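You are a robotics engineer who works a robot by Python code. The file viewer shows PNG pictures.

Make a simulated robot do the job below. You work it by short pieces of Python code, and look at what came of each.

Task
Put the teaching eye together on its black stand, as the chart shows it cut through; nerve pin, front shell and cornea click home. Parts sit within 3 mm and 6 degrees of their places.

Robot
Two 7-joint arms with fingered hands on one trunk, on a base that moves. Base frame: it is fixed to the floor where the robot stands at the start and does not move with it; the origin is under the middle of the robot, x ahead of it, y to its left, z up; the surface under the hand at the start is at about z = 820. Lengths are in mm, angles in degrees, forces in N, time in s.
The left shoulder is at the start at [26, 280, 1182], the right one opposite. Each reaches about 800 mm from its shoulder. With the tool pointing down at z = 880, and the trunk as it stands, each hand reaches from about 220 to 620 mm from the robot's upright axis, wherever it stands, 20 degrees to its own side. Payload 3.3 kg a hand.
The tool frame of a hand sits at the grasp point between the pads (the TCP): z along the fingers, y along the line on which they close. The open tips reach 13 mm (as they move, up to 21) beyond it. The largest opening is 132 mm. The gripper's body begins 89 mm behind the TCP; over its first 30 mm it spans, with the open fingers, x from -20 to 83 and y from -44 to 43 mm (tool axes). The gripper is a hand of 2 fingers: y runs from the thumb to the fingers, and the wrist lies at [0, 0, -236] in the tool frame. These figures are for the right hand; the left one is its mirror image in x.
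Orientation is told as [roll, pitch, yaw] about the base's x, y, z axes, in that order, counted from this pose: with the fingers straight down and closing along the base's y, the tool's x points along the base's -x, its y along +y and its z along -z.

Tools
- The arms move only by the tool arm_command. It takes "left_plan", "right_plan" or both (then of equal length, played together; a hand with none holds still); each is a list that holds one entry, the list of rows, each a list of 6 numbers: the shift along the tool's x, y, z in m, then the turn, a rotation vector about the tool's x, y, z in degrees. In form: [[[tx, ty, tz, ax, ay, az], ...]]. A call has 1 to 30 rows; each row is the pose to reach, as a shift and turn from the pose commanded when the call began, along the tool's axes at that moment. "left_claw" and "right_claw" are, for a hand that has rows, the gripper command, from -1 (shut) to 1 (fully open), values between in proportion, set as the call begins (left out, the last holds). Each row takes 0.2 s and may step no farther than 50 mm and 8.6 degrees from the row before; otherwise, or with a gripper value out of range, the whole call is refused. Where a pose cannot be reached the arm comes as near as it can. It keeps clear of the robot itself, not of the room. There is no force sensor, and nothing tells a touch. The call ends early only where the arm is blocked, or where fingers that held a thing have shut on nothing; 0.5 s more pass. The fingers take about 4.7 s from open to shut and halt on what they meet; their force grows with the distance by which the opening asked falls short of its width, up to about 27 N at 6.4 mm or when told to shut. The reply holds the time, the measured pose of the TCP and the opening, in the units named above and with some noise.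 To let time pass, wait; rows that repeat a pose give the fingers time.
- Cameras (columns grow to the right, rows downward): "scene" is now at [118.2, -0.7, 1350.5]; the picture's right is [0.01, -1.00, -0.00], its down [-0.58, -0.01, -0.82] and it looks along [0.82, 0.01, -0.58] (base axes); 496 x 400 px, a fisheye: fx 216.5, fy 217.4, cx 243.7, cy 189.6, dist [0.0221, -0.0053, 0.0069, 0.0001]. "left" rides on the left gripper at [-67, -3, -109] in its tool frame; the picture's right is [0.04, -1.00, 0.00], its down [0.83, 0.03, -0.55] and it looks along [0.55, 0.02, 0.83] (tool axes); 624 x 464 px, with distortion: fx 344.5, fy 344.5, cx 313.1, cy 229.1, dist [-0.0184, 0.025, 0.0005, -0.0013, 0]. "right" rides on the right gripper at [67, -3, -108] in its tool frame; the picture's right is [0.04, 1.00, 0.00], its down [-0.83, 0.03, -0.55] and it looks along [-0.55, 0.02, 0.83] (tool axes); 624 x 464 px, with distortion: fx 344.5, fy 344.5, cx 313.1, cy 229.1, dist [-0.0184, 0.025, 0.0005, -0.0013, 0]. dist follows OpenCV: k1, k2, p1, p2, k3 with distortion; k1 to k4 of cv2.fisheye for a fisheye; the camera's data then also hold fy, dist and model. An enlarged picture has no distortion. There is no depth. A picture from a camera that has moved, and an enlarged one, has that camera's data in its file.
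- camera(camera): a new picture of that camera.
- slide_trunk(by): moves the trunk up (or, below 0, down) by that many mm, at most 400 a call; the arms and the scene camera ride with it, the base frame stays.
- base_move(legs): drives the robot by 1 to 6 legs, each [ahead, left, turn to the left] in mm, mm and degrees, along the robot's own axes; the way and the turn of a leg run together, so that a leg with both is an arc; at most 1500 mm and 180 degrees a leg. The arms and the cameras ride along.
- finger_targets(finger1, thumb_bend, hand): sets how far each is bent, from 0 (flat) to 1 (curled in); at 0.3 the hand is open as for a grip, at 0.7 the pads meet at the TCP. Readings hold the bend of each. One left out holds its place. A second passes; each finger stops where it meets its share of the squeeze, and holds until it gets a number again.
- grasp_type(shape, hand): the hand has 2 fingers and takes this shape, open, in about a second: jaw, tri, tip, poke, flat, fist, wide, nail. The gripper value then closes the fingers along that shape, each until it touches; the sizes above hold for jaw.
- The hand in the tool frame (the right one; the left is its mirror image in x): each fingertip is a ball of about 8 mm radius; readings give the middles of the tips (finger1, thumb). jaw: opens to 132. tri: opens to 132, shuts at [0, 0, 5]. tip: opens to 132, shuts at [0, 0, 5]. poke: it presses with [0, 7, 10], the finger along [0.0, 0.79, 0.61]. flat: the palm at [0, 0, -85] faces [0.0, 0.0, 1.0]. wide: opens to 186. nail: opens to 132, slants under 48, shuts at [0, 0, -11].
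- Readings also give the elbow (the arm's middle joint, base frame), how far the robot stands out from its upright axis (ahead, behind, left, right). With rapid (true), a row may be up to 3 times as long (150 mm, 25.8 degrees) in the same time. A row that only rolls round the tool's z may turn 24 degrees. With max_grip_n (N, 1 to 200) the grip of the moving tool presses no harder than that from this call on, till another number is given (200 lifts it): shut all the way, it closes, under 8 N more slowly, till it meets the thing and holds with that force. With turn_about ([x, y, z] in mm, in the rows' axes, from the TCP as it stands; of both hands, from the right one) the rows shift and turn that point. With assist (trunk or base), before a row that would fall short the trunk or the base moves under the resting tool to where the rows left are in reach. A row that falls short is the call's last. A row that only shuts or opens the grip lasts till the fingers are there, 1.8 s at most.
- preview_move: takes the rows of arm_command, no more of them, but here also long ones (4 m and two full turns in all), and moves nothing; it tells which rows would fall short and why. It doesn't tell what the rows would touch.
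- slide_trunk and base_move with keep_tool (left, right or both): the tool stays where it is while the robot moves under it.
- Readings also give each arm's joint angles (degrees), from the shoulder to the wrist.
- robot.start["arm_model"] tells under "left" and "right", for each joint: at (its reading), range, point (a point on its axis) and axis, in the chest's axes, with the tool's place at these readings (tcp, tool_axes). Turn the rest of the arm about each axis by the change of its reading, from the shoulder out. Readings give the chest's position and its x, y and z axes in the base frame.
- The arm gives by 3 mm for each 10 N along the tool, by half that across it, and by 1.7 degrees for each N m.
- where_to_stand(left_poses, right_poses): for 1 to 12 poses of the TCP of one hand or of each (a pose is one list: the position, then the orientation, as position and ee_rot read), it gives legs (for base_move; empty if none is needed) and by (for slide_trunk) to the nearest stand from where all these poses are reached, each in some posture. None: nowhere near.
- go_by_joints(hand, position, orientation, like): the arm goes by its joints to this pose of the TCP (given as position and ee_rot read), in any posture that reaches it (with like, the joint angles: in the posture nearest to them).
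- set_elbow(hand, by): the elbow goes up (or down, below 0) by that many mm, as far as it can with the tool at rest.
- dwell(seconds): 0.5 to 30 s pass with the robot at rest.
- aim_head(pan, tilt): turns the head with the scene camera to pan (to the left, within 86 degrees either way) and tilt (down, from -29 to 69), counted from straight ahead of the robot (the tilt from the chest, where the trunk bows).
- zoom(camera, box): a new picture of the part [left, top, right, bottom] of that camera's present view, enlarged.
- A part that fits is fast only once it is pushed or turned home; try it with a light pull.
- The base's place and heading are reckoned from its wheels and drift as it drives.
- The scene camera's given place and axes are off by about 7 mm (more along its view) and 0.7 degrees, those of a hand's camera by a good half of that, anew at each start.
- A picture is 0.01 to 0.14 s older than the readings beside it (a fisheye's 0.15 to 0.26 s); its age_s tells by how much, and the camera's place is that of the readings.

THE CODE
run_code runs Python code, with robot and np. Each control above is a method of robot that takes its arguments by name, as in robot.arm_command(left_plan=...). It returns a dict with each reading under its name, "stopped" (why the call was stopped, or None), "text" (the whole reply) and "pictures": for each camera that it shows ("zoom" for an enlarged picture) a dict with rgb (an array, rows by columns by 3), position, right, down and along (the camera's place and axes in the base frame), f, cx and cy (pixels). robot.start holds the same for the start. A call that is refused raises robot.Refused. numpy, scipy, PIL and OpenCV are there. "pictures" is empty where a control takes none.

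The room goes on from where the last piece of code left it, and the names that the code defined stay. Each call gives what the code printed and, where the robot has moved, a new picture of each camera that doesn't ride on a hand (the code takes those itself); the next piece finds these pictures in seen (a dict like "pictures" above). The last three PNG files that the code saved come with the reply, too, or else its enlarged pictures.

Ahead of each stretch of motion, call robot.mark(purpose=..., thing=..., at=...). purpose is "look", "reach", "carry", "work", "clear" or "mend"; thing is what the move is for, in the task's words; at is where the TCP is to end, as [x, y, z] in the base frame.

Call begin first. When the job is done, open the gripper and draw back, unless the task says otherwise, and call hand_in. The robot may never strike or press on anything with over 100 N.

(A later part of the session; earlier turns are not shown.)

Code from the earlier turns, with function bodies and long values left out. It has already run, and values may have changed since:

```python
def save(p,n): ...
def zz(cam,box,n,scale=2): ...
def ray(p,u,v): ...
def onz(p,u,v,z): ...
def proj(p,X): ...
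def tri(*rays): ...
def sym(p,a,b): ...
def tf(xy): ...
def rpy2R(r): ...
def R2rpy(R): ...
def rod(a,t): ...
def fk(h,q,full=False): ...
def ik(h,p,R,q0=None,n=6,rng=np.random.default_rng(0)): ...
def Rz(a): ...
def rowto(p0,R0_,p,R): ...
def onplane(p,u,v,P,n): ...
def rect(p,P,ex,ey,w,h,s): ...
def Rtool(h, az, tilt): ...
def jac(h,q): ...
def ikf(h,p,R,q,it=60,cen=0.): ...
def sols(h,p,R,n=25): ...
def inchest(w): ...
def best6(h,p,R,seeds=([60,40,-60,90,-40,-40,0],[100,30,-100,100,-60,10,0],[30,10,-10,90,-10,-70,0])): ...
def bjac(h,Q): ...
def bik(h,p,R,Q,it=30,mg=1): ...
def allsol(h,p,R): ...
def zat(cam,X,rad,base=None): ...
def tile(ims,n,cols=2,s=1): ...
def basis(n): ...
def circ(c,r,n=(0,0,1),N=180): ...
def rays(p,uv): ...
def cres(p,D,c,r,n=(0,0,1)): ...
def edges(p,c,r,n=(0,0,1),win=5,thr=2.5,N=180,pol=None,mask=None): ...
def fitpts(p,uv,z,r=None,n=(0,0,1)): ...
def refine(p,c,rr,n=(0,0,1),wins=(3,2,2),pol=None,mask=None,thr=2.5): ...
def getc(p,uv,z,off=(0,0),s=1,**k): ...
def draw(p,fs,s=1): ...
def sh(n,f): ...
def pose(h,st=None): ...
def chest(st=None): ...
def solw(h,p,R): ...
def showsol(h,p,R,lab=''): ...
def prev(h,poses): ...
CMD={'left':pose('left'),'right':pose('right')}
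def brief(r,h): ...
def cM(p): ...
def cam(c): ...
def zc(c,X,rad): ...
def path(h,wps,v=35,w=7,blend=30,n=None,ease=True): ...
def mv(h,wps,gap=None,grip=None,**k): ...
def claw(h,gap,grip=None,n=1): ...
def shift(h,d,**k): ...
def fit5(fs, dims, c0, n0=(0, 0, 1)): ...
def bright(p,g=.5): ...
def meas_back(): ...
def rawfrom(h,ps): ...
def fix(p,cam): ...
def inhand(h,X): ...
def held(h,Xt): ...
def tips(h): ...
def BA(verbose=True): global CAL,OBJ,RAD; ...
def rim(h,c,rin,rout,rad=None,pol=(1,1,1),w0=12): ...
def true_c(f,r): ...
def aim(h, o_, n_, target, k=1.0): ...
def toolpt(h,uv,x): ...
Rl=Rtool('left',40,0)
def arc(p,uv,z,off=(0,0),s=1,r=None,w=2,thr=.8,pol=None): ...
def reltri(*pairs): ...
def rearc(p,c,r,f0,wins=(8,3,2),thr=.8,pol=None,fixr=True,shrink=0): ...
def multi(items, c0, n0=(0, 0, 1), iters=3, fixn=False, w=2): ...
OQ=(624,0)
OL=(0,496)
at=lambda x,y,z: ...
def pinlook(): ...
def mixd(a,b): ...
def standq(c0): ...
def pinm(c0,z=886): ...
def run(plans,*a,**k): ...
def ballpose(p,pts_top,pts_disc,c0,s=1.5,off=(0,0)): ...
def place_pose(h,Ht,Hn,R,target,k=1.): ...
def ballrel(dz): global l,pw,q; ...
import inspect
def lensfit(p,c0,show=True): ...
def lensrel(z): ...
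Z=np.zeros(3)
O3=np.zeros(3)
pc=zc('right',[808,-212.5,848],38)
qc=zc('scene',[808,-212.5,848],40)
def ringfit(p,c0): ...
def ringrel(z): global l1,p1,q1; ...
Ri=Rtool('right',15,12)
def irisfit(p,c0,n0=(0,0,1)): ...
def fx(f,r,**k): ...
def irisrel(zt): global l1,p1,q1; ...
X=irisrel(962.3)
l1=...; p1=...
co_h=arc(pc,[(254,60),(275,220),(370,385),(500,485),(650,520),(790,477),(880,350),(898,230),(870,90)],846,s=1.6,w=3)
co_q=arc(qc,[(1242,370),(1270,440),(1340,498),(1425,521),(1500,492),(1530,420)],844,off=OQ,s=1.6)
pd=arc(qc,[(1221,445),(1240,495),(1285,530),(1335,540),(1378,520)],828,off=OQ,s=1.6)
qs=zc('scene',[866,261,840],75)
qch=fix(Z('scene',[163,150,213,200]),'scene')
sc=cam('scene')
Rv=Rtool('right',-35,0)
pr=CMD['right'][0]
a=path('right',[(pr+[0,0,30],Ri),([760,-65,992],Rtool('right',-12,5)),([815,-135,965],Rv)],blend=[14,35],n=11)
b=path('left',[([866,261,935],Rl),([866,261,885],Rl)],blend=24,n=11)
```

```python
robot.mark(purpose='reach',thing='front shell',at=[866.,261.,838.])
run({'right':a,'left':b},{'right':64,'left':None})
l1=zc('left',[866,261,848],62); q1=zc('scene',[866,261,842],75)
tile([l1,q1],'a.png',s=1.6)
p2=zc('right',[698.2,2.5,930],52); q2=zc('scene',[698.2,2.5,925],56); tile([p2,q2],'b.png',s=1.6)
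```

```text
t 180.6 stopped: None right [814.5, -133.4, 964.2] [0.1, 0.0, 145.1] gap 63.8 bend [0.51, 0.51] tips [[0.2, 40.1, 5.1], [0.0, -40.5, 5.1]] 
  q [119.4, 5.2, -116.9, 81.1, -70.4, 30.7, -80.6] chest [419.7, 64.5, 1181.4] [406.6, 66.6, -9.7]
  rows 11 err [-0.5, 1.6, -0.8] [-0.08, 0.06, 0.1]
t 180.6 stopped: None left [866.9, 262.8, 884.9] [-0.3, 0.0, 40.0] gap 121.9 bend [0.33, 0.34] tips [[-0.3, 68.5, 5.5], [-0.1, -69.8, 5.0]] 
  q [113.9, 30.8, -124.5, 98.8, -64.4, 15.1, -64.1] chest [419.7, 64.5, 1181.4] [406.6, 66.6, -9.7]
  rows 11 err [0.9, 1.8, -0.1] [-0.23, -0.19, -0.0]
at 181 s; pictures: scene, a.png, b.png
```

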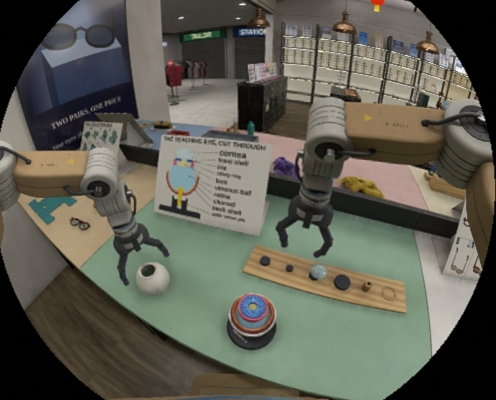

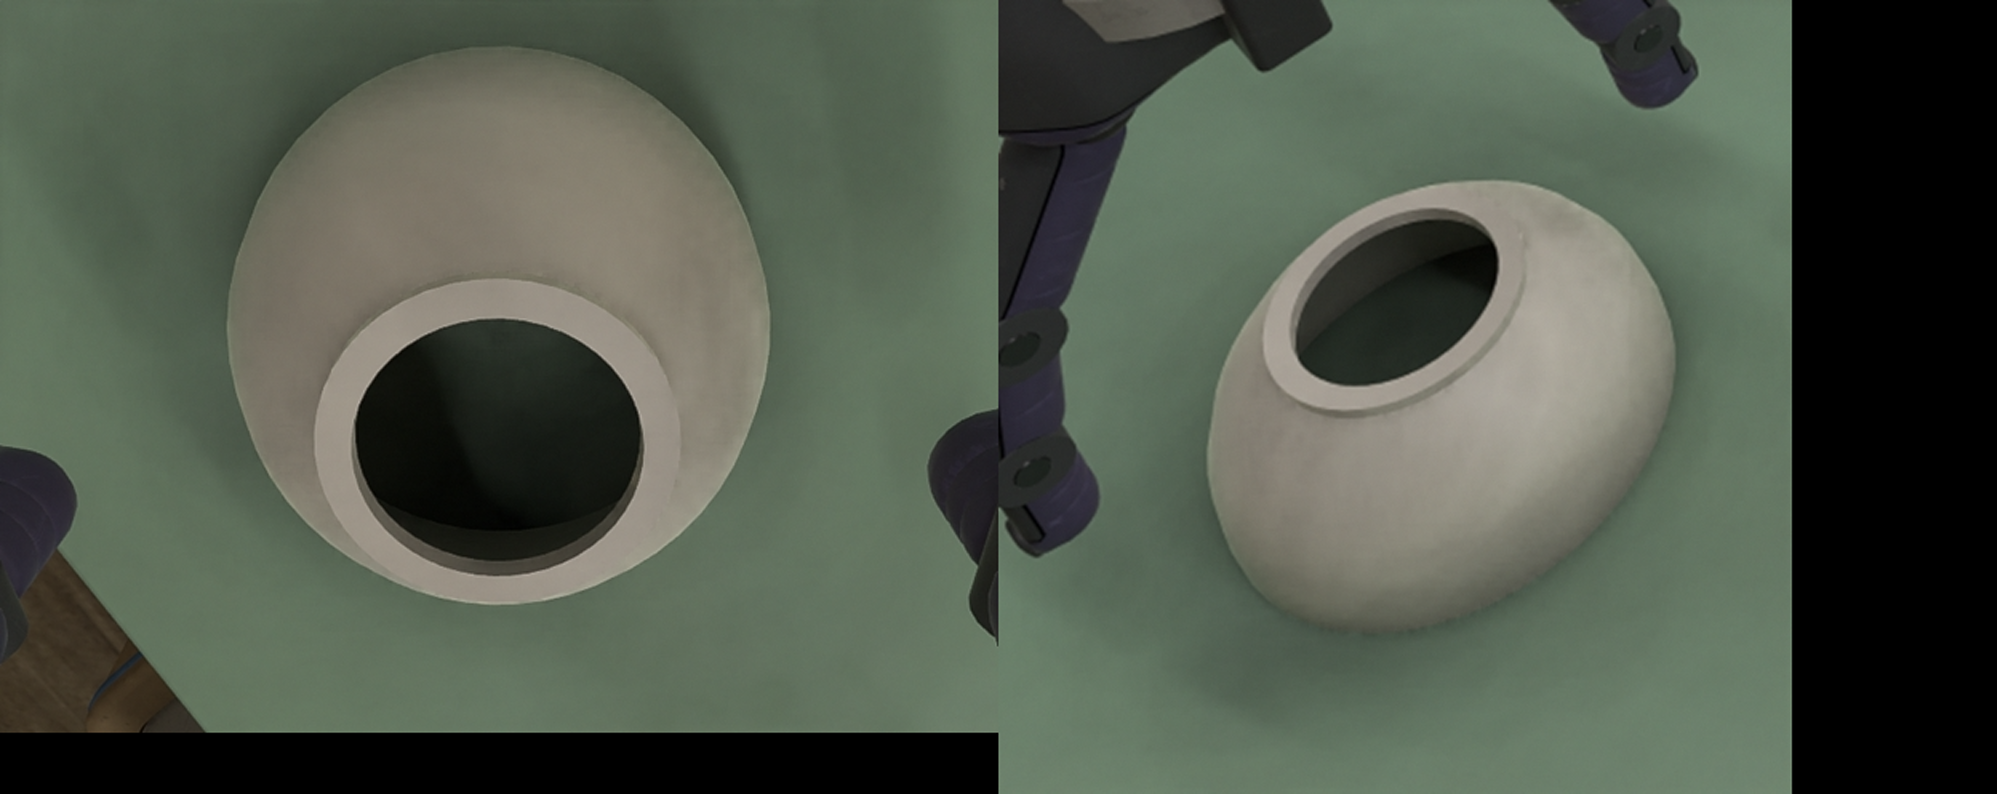

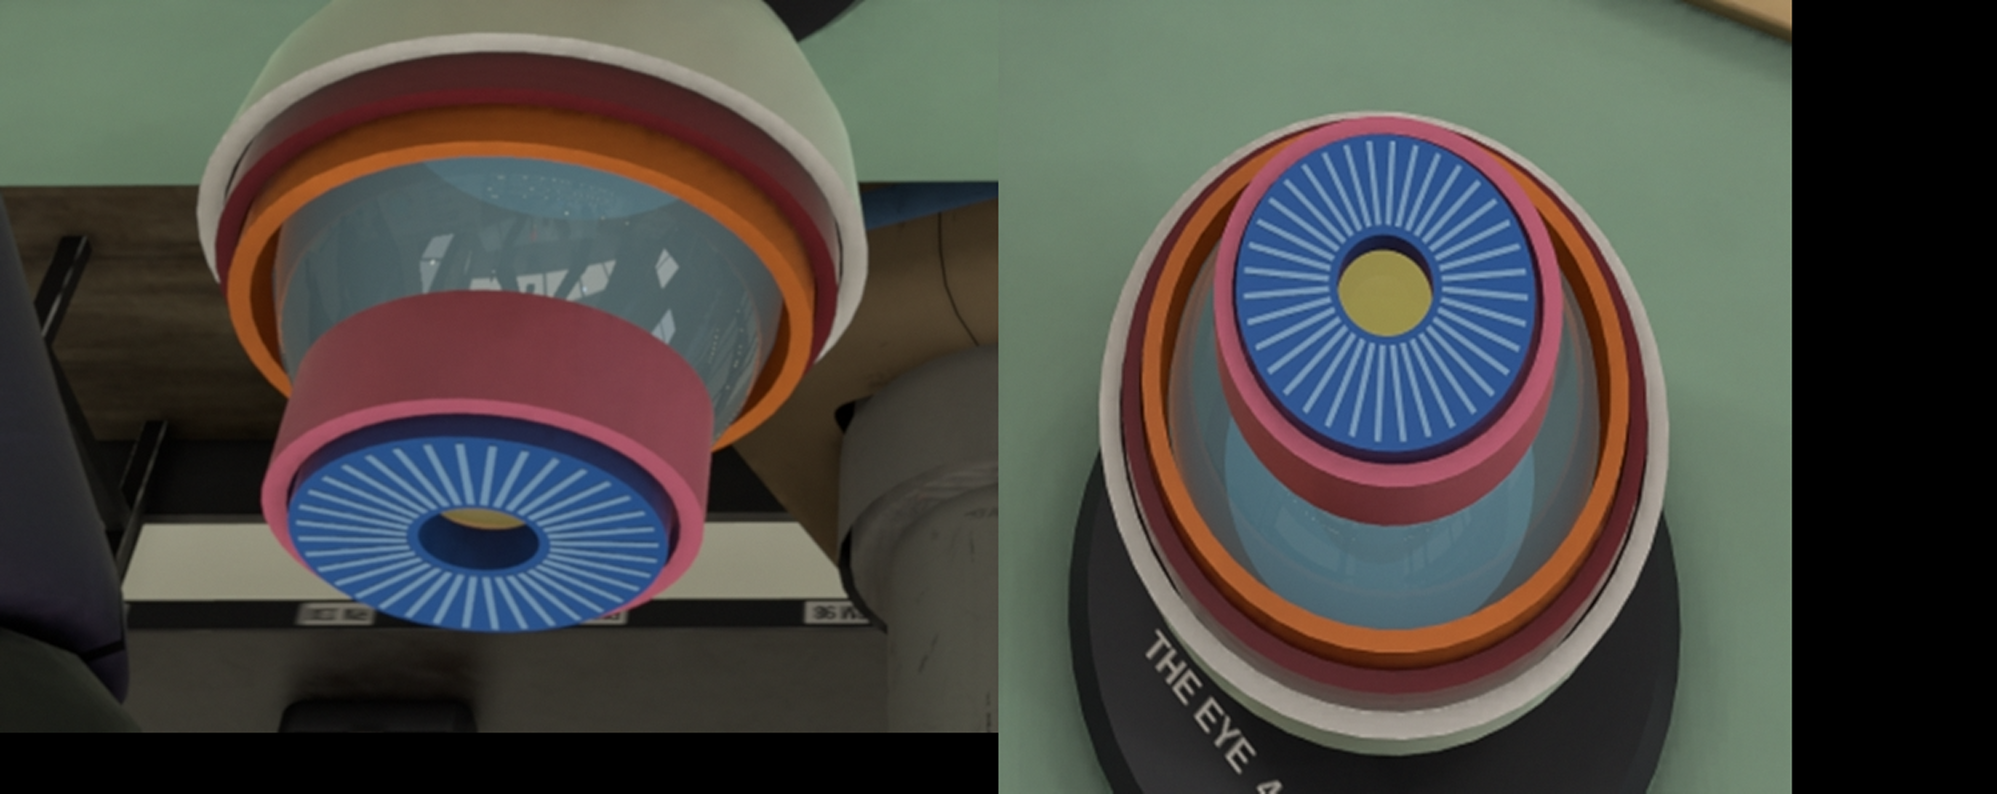

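```python
S={}
def two(name,pp,qq,z,r,polp=None,polq=None):
    a=fx(arc(p2,pp,z,s=1.6,r=r,pol=polp),r,pol=polp); b=fx(arc(q2,qq,z,off=OQ,s=1.6,r=r,pol=polq),r,pol=polq); S[name]=(a,b)
    print(name,'rms %.2f %.2f'%(a['rms'],b['rms']),end=''); return reltri((a,O3),(b,O3))
two('back',[(222,135),(300,75),(400,43),(510,33),(640,47),(750,90),(830,152),(866,240),(850,320)],[(1100,420),(1125,560),(1210,680),(1300,727),(1395,739),(1510,712),(1610,620),(1662,490)],912.3,50)
two('choroid',[(225,200),(290,138),(390,98),(510,87),(630,102),(740,146),(810,210)],[(1128,450),(1170,575),(1270,667),(1395,694),(1510,665),(1600,575),(1643,450)],917.8,45.85,polp=(-1,1,0),polq=(-1,1,0))
two('retina',[(245,235),(300,183),(400,150),(505,142),(620,156),(730,200),(795,265)],[(1146,420),(1185,540),(1280,628),(1395,653),(1500,627),(1585,545),(1625,430)],923.6,42.08,polp=(-1,-.5,0),polq=(-1,-.5,0))
two('ring',[(272,460),(330,418),(410,401),(480,398),(570,410),(650,445),(698,495)],[(1218,330),(1250,415),(1320,472),(1392,486),(1470,467),(1535,405),(1560,330)],951.5,28.9,polp=(-1,-.5,-.5),polq=(-1,-.5,-.5))
two('iris',[(305,488),(370,448),(470,436),(570,450),(640,487)],[(1240,320),(1275,398),(1330,441),(1390,452),(1460,432),(1515,375),(1535,310)],954.1,24.8,polp=(0,-1,-1),polq=(0,-1,-1))
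fs_o=getc(l1,[(314,440),(365,328),(497,279),(630,328),(680,440),(630,557),(497,604),(365,555)],871,s=1.6,pol=(-1,-1,-1),thr=.8); sh('collar out',fs_o); print(true_c(fs_o,27.3))
fs_i=getc(l1,[(351,447),(395,355),(497,319),(600,355),(644,447),(600,540),(497,576),(395,540)],871,s=1.6,pol=(1,1,1),wins=(2,2)); sh('collar in',fs_i); print(true_c(fs_i,21.85))
fs_b=arc(l1,[(310,127),(390,67),(500,46),(610,68),(690,130)],820,s=1.6); sh('bottom',fs_b); print(true_c(fs_b,50))
fq_i=getc(q1,[(1289,335),(1320,260),(1390,214),(1450,209),(1498,260),(1465,335),(1400,377),(1340,385)],871,off=OQ,s=1.6,pol=(1,1,1),wins=(2,2)); sh('q collar in',fq_i)
reltri((fs_i,O3),(fq_i,O3))
tile([draw(p2,[v[0] for v in S.values()]),draw(q2,[v[1] for v in S.values()]),draw(l1,[fs_o,fs_i,fs_b]),draw(q1,[fq_i])],'a.png',s=1.3)
```

```text
back rms 0.10 0.08  rel [698.2, 2.6, 911.7] miss [0.09, 0.09]
choroid rms 0.06 0.05  rel [698.2, 2.59, 917.46] miss [0.12, 0.12]
retina rms 0.06 0.06  rel [698.15, 2.63, 923.07] miss [0.07, 0.07]
ring rms 0.06 0.05  rel [697.94, 2.94, 950.71] miss [0.08, 0.08]
iris rms 0.05 0.03  rel [697.93, 3.39, 953.11] miss [0.09, 0.09]
collar out [865.33, 260.63, 871.0] r 27.46 n 146 rms 0.13
[865.6 260.8 871.7]
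collar in [865.46, 260.79, 871.0] r 21.79 n 175 rms 0.08
[865.3 260.7 870.7]
bottom [865.39, 261.04, 820.0] r 50.36 n 42 rms 0.04
[865.8 261.3 821.2]
q collar in [864.45, 261.33, 871.0] r 21.79 n 175 rms 0.06
  rel [865.02, 261.08, 870.6] miss [0.5, 0.5]
at 181 s; pictures: a.png
```

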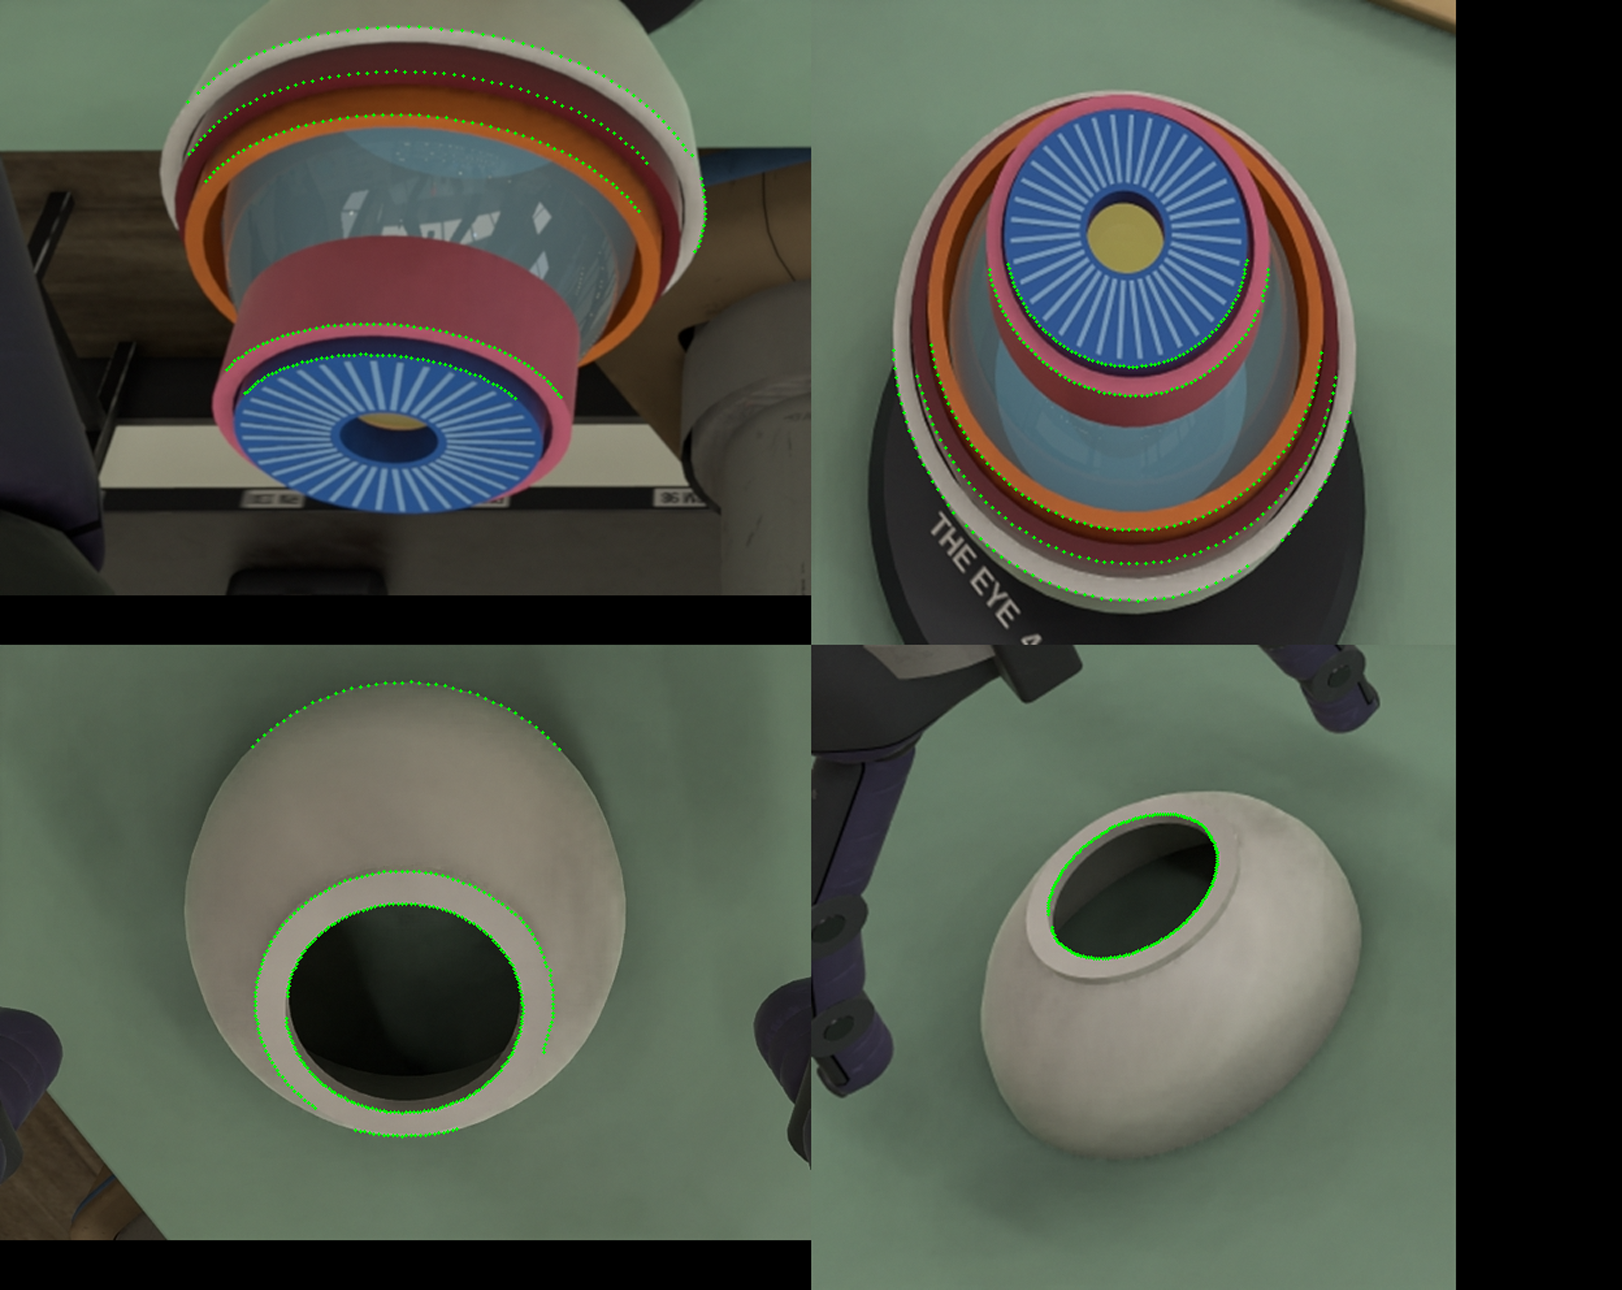

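```python
def shellfit(p,c0,w0=14):
    c0=np.array(c0,float)
    a=refine(p,c0+[0,0,51],21.82,wins=(w0,5,2),pol=(1,1,1),mask=lambda E:E[:,1]<proj(p,c0+[0,0,51])[0][1]-25)
    cu=proj(p,a['c'])[0]
    a=rearc(p,a['c'],21.82,a,wins=(2,),pol=(1,1,1))
    a=refine(p,a['c'],21.82,wins=(3,2,2),pol=(1,1,1),thr=1.5,mask=lambda E:np.abs(E[:,1]-cu[1])>.35*np.abs(E[:,0]-cu[0]))
    b=rearc(p,a['c']-[0,0,51],50,fs_b,wins=(7,3,2),thr=.6,pol=(1,.3,1))
    o,n=fit5([a,b],[(21.82,51),(50,0)],c0); return o,n,[a,b]
o,n,fs=shellfit(l1,[865.4,260.8,820])
robot.mark(purpose='reach',thing='front shell',at=[865.4,260.8,838.])
mv('left',[([865.4,260.8,838],Rl)],v=16,gap=113)
l1=zc('left',[865.4,260.8,848],66); o,n,fs=shellfit(l1,[865.4,260.8,820]); T=tips('left'); print('tips rel',T.mean(0)-o)
q1=zc('scene',[866,261,842],75)
tile([draw(l1,fs),q1],'a.png',s=1.6)
```

```text
origin [866.52, 261.97, 820.79] lean x,y deg [-0.86, -1.13] rms 0.085
t 182.1 stopped: None left [866.1, 261.5, 837.6] [-0.3, 0.0, 40.0] gap 112.2 bend [0.36, 0.37] tips [[-0.2, 63.6, 6.1], [-0.8, -64.8, 5.7]] 
  q [108.0, 29.4, -127.2, 96.5, -59.3, 10.7, -64.4] chest [419.8, 64.5, 1181.1] [406.6, 66.6, -9.7]
  rows 5 err [0.7, 0.7, -0.4] [-0.23, -0.19, -0.0]
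  origin [865.95, 262.03, 820.69] lean x,y deg [-0.87, -0.97] rms 0.089
tips rel [ 0.2 -1.4 11.4]
at 182 s; pictures: scene, a.png
```

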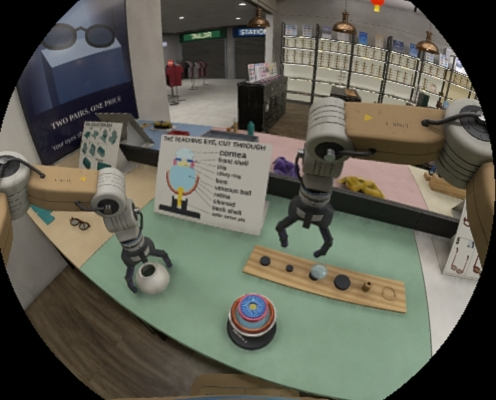

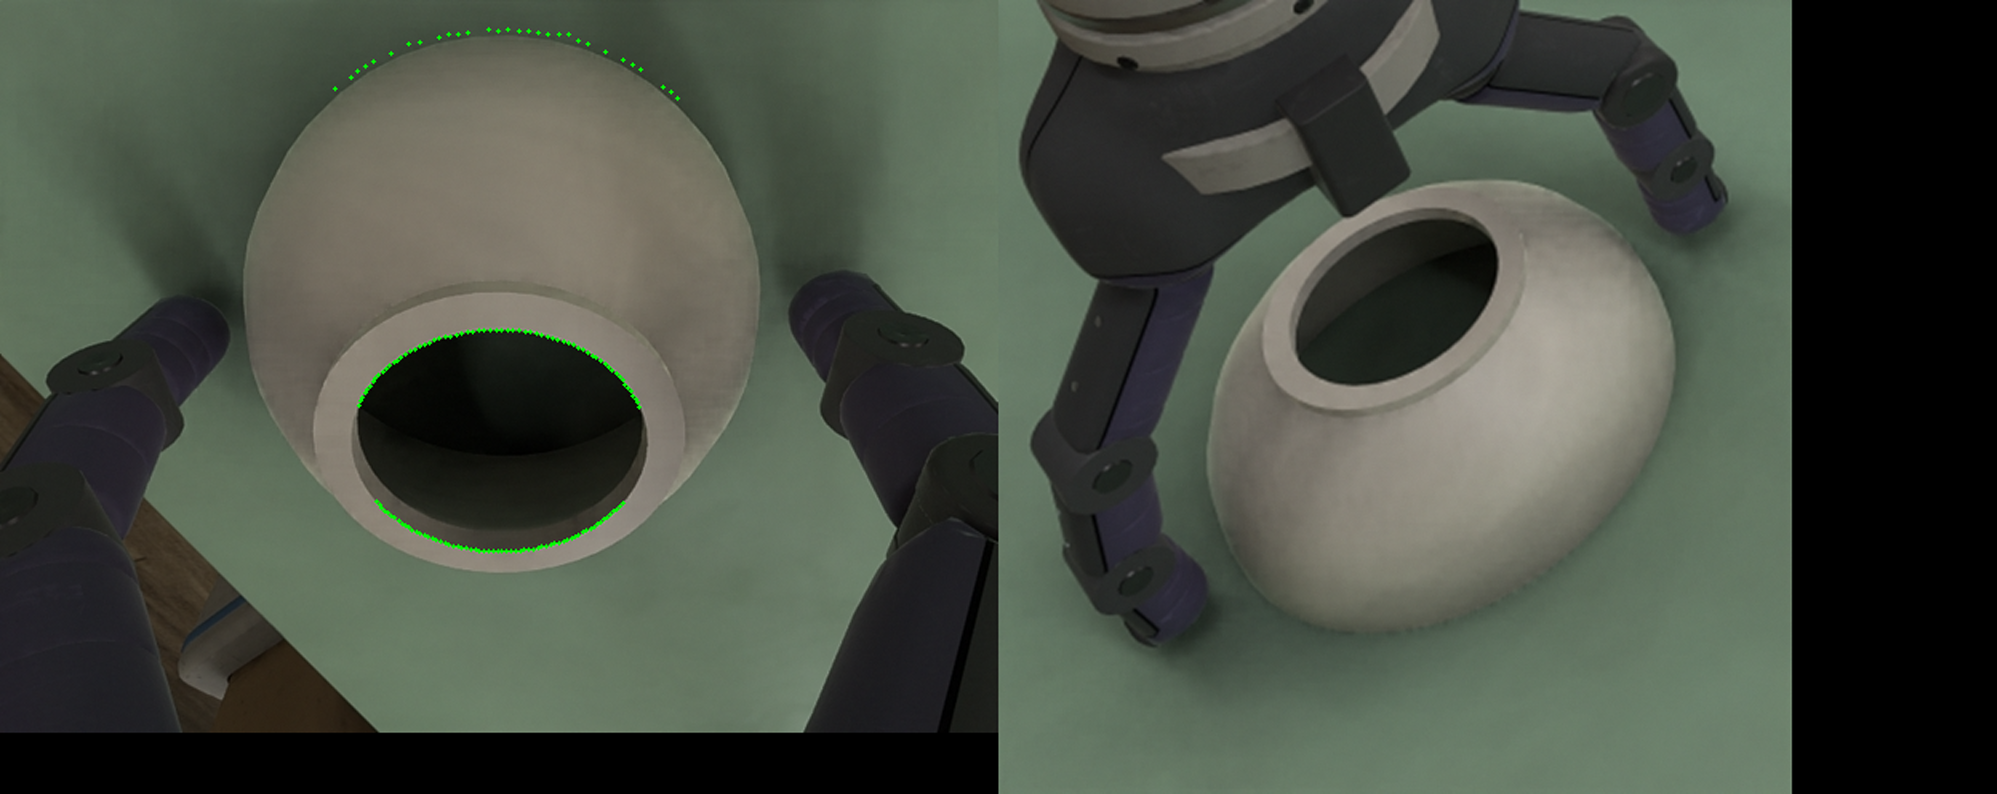

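```python
exec(inspect.getsource(shellfit).replace('pol=(1,.3,1)','pol=(-1,-.3,-1)'))
o,n,fs=shellfit(l1,[865.4,260.8,820]); n_tab=n.copy()
claw('left',0,grip=14,n=2)
l1=zc('left',[865.4,260.8,848],66); o,n,fs=shellfit(l1,o); T=tips('left'); print('tips rel',T.mean(0)-o,inhand('left',o))
q1=zc('scene',[866,261,842],75)
tile([draw(l1,fs),q1],'a.png',s=1.6)
```

```text
origin [865.1, 261.38, 820.11] lean x,y deg [-0.32, -0.52] rms 0.044
t 184.0 stopped: None left [866.2, 261.2, 838.1] [-0.3, 0.1, 40.0] gap 89.6 bend [0.43, 0.43] tips [[1.1, 52.4, 5.1], [0.3, -54.7, 4.8]] 
  q [108.1, 29.5, -127.2, 96.6, -59.3, 10.6, -64.4] chest [419.7, 64.4, 1181.1] [406.6, 66.6, -9.7]
  rows 2 err [0.8, 0.4, 0.1] [-0.29, -0.12, 0.0]
  origin [866.21, 260.14, 819.54] lean x,y deg [-0.23, -0.66] rms 0.048
tips rel [-0.6 -0.7 13.5] [-0.2 -1.  18.5]
at 184 s; pictures: scene, a.png
```

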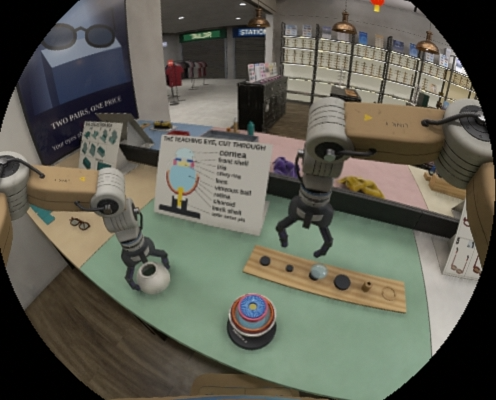

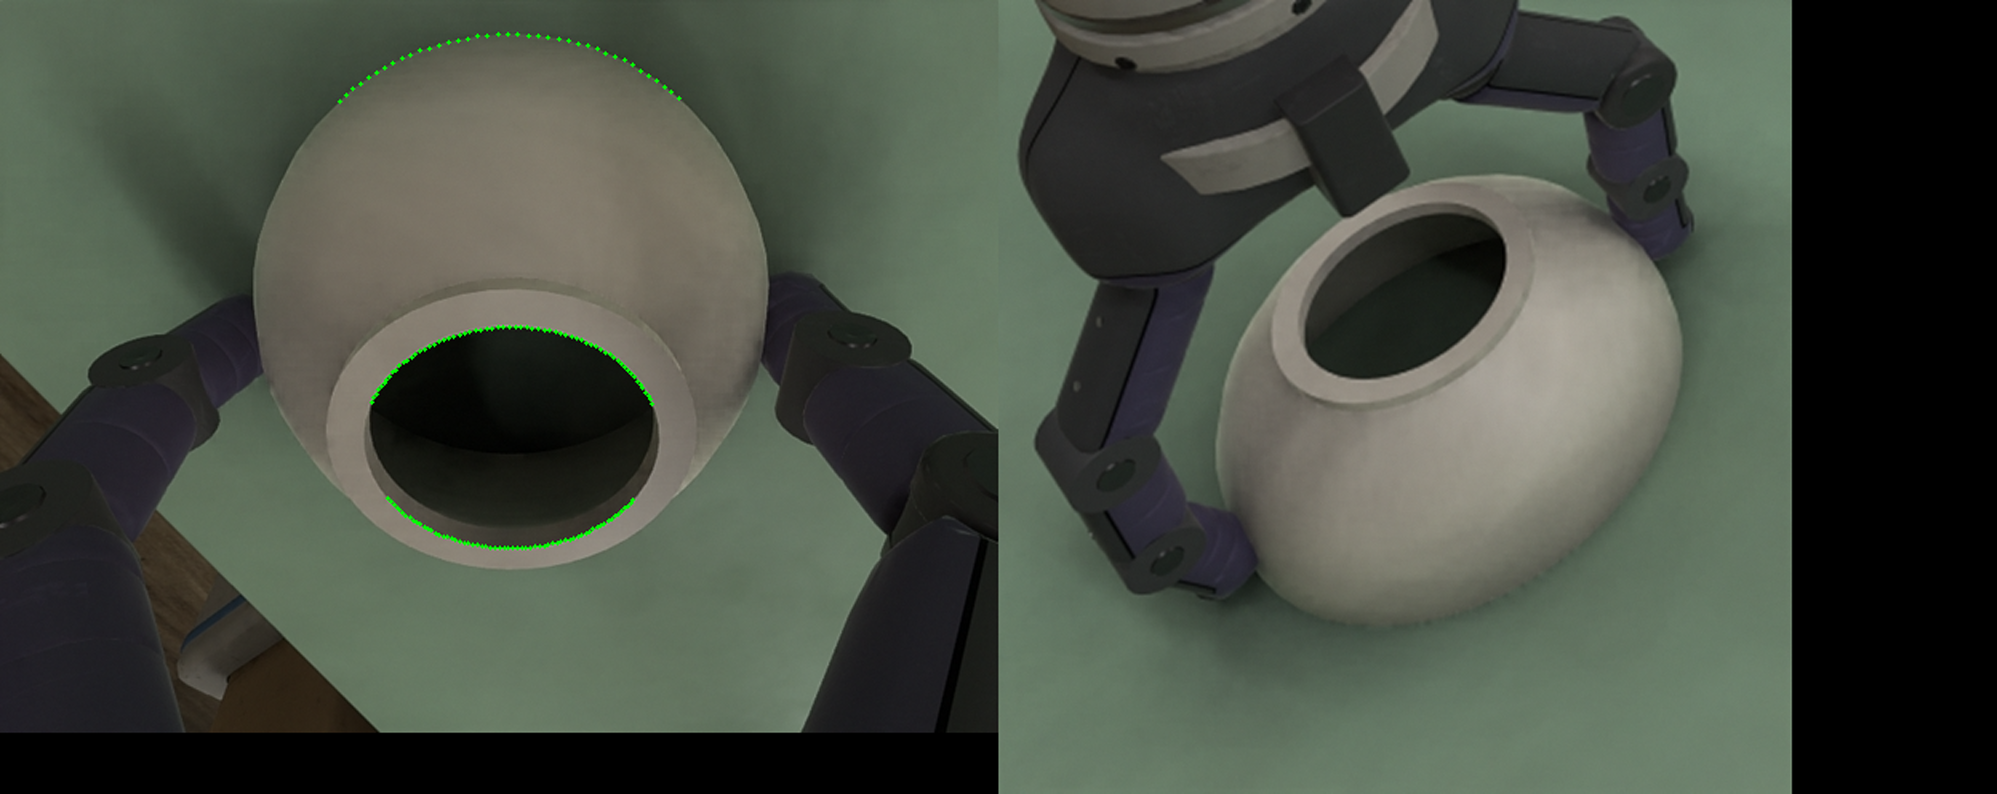

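```python
Hs=inhand('left',o); o0=o.copy(); n0_=n.copy()
tp=np.array([698.2,2.3,934])-Rl@Hs; print(tp)
robot.mark(purpose='carry',thing='front shell',at=[float(tp[0]),float(tp[1]),931.])
shift('left',[0,0,12],n=2)
l1=zc('left',held('left',Hs)+[0,0,28],66); o,n,fs=shellfit(l1,held('left',Hs)); d=inhand('left',o)-Hs; print('slip',d)
if np.linalg.norm(d)<1.5 and np.degrees(np.linalg.norm(n-n0_))<2:
    Hs=inhand('left',o); p0=CMD['left'][0]
    mv('left',[(p0+[0,0,30],Rl),([785,135,994],Rl),([tp[0],tp[1],994],Rl),(tp,Rl)],v=28,blend=[15,35,14])
    l1=zc('left',[698.2,2.5,945],70); q1=zc('scene',[698.2,2.5,940],66); p1=zc('right',[698.2,2.5,928],54)
    o,n,fs=shellfit(l1,held('left',Hs)); print(inhand('left',o))
    tile([draw(l1,fs),q1,p1],'a.png',s=1.6)
else: tile([draw(l1,fs)],'a.png',s=1.6)
```

```text
[697.4   3.  952.5]
t 184.8 stopped: None left [865.1, 260.1, 850.4] [-0.3, 0.1, 40.0] gap 89.3 bend [0.43, 0.43] tips [[1.1, 52.4, 5.1], [0.3, -54.7, 4.8]] 
  q [109.6, 29.7, -126.5, 97.5, -60.5, 11.7, -64.0] chest [419.8, 64.5, 1181.1] [406.6, 66.6, -9.7]
  rows 2 err [-0.3, -0.7, 0.4] [-0.29, -0.12, 0.0]
  origin [866.24, 260.14, 831.42] lean x,y deg [-0.1, -0.7] rms 0.052
slip [-0.  -0.   0.1]
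t 189.0 stopped: None left [698.0, 3.9, 953.2] [-0.3, 0.2, 40.0] gap 89.3 bend [0.43, 0.43] tips [[1.1, 52.4, 5.1], [0.3, -54.7, 4.8]] 
  q [120.7, -11.8, -102.8, 97.4, -67.1, 25.2, -18.6] chest [418.1, 65.1, 1183.3] [406.6, 66.6, -9.7]
  rows 16 err [0.61, 0.94, 0.74] [-0.36, -0.04, 0.0]
  origin [698.25, 2.31, 933.88] lean x,y deg [-0.18, -0.81] rms 0.064
[-0.2 -1.  18.6]
at 189 s; pictures: scene, a.png
```

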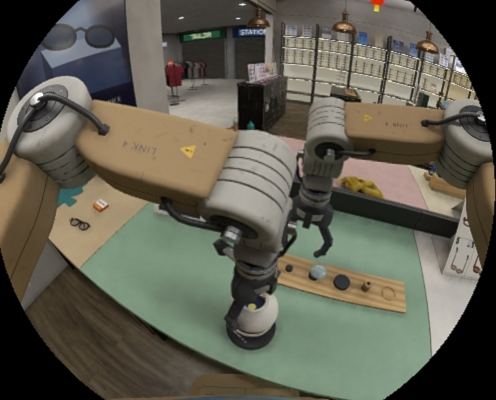

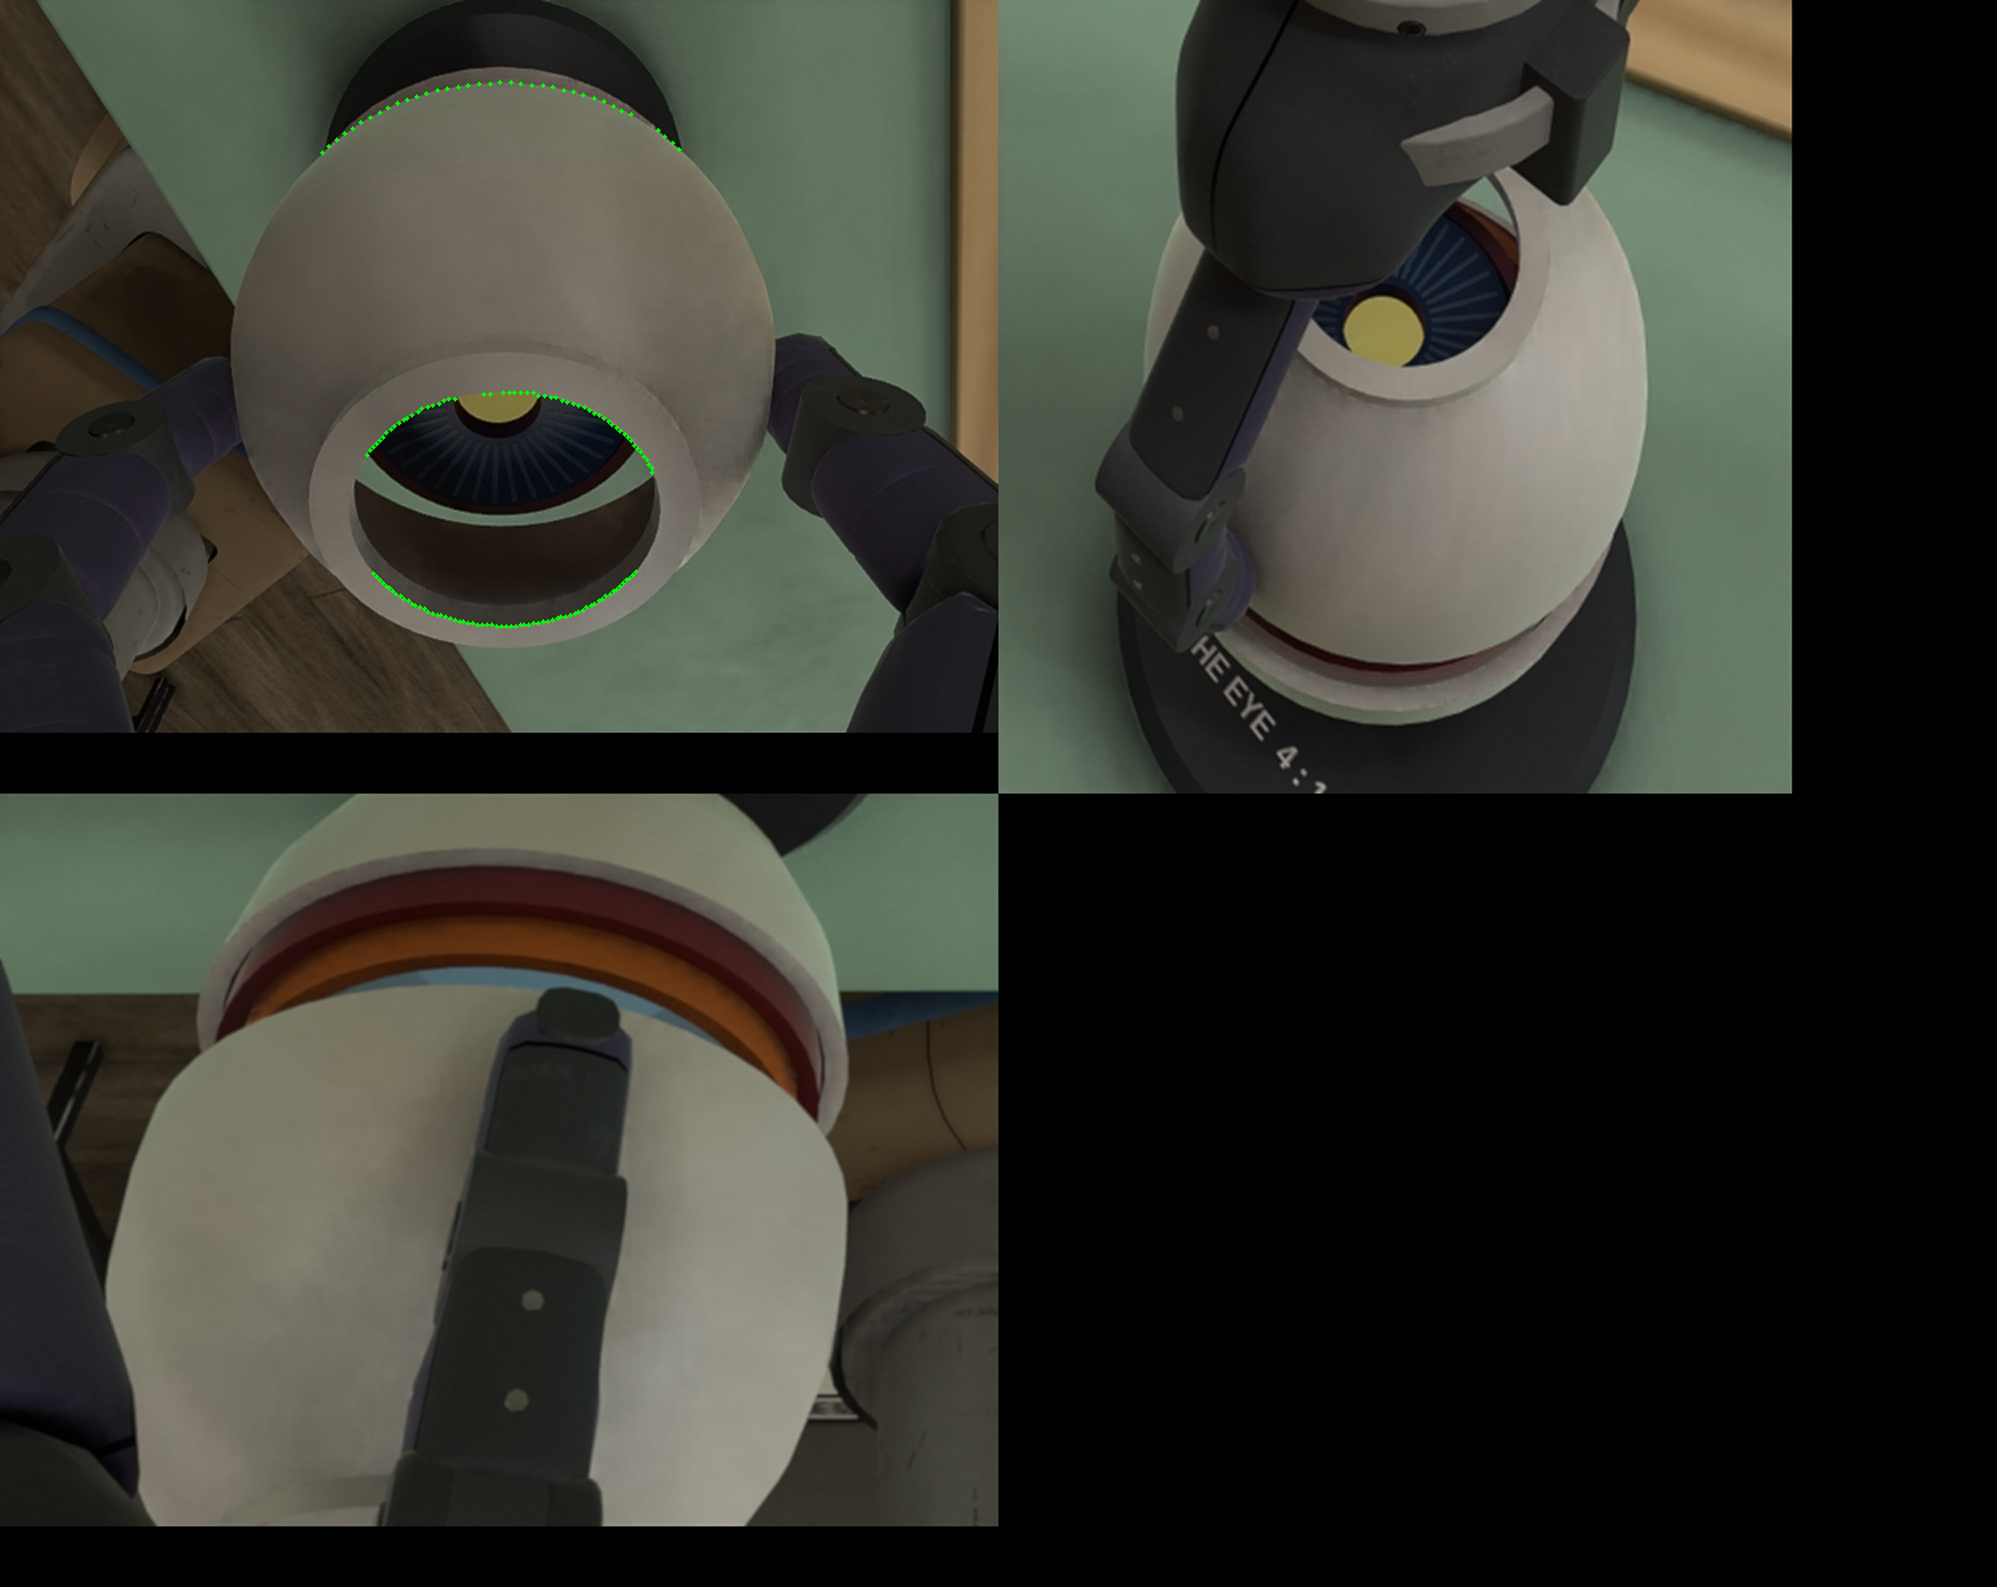

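```python
ZB=912.0
Bq=fx(arc(q1,[(1250,655),(1320,697),(1400,711),(1480,697),(1550,650),(1595,585)],ZB,off=OQ,s=1.6,r=50,pol=(-1,-.3,-1),thr=.5),50,pol=(-1,-.3,-1),thr=.5)
Bp=fx(arc(p1,[(200,1000),(225,940),(300,887),(400,857),(500,849),(620,862),(730,903),(810,965)],ZB,off=OL,s=1.6,r=50,pol=(0,1,0),thr=.5),50,pol=(0,1,0),thr=.5)
Bl=fx(arc(l1,[(370,108),(430,79),(500,67),(570,77),(630,103)],ZB,s=1.6,r=50,pol=(-1,-1,-1)),50,pol=(-1,-1,-1))
Sq=fx(arc(q1,[(1255,612),(1320,650),(1410,665),(1490,652),(1560,606),(1600,552)],934,off=OQ,s=1.6,r=50,pol=(-1,-1,-1)),50,pol=(-1,-1,-1))
Sp=fx(arc(p1,[(180,1075),(200,1055),(280,1012),(380,990),(460,985),(530,989),(650,1015),(730,1050),(800,1103),(835,1160)],934,off=OL,s=1.6,r=50,pol=(-1,-1,-1),thr=2),50,pol=(-1,-1,-1),thr=2)
Sl=fs[1]
for k,f in dict(Bq=Bq,Bp=Bp,Bl=Bl,Sq=Sq,Sp=Sp,Sl=Sl).items(): sh(k,f)
reltri((Sq,Bq),(Sp,Bp)); reltri((Sq,Bq),(Sp,Bp),(Sl,Bl))
Cq=fx(arc(q1,[(1315,325),(1350,355),(1410,367),(1470,350),(1508,305),(1520,250)],985,off=OQ,s=1.6,r=21.82,pol=(0,0,1)),21.82,pol=(0,0,1)); sh('collar q',Cq)
fit5([Sq,Sp,Cq],[(50,0),(50,0),(21.82,51)],[698,2,934])
tile([draw(l1,[Bl,Sl]),draw(q1,[Bq,Sq,Cq]),draw(p1,[Bp,Sp])],'a.png',s=1.3)
```

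```text
Bq [698.03, 2.54, 912.0] r 50.00 n 26 rms 0.13
Bp [698.89, 3.74, 912.0] r 50.00 n 63 rms 0.07
Bl [698.25, 2.84, 912.0] r 50.00 n 30 rms 0.05
Sq [698.3, 1.08, 934.0] r 50.00 n 39 rms 0.04
Sp [698.61, 3.6, 934.0] r 50.00 n 58 rms 0.12
Sl [698.24, 2.25, 933.88] r 50.00 n 37 rms 0.08
  rel [0.27, -1.16, 22.56] miss [0.32, 0.32]
  rel [0.17, -0.87, 22.37] miss [0.56, 0.2, 0.41]
collar q [698.21, 0.84, 985.0] r 21.82 n 65 rms 0.05
  origin [698.16, 1.2, 934.69] lean x,y deg [-0.22, -0.26] rms 0.849
at 189 s; pictures: a.png
```

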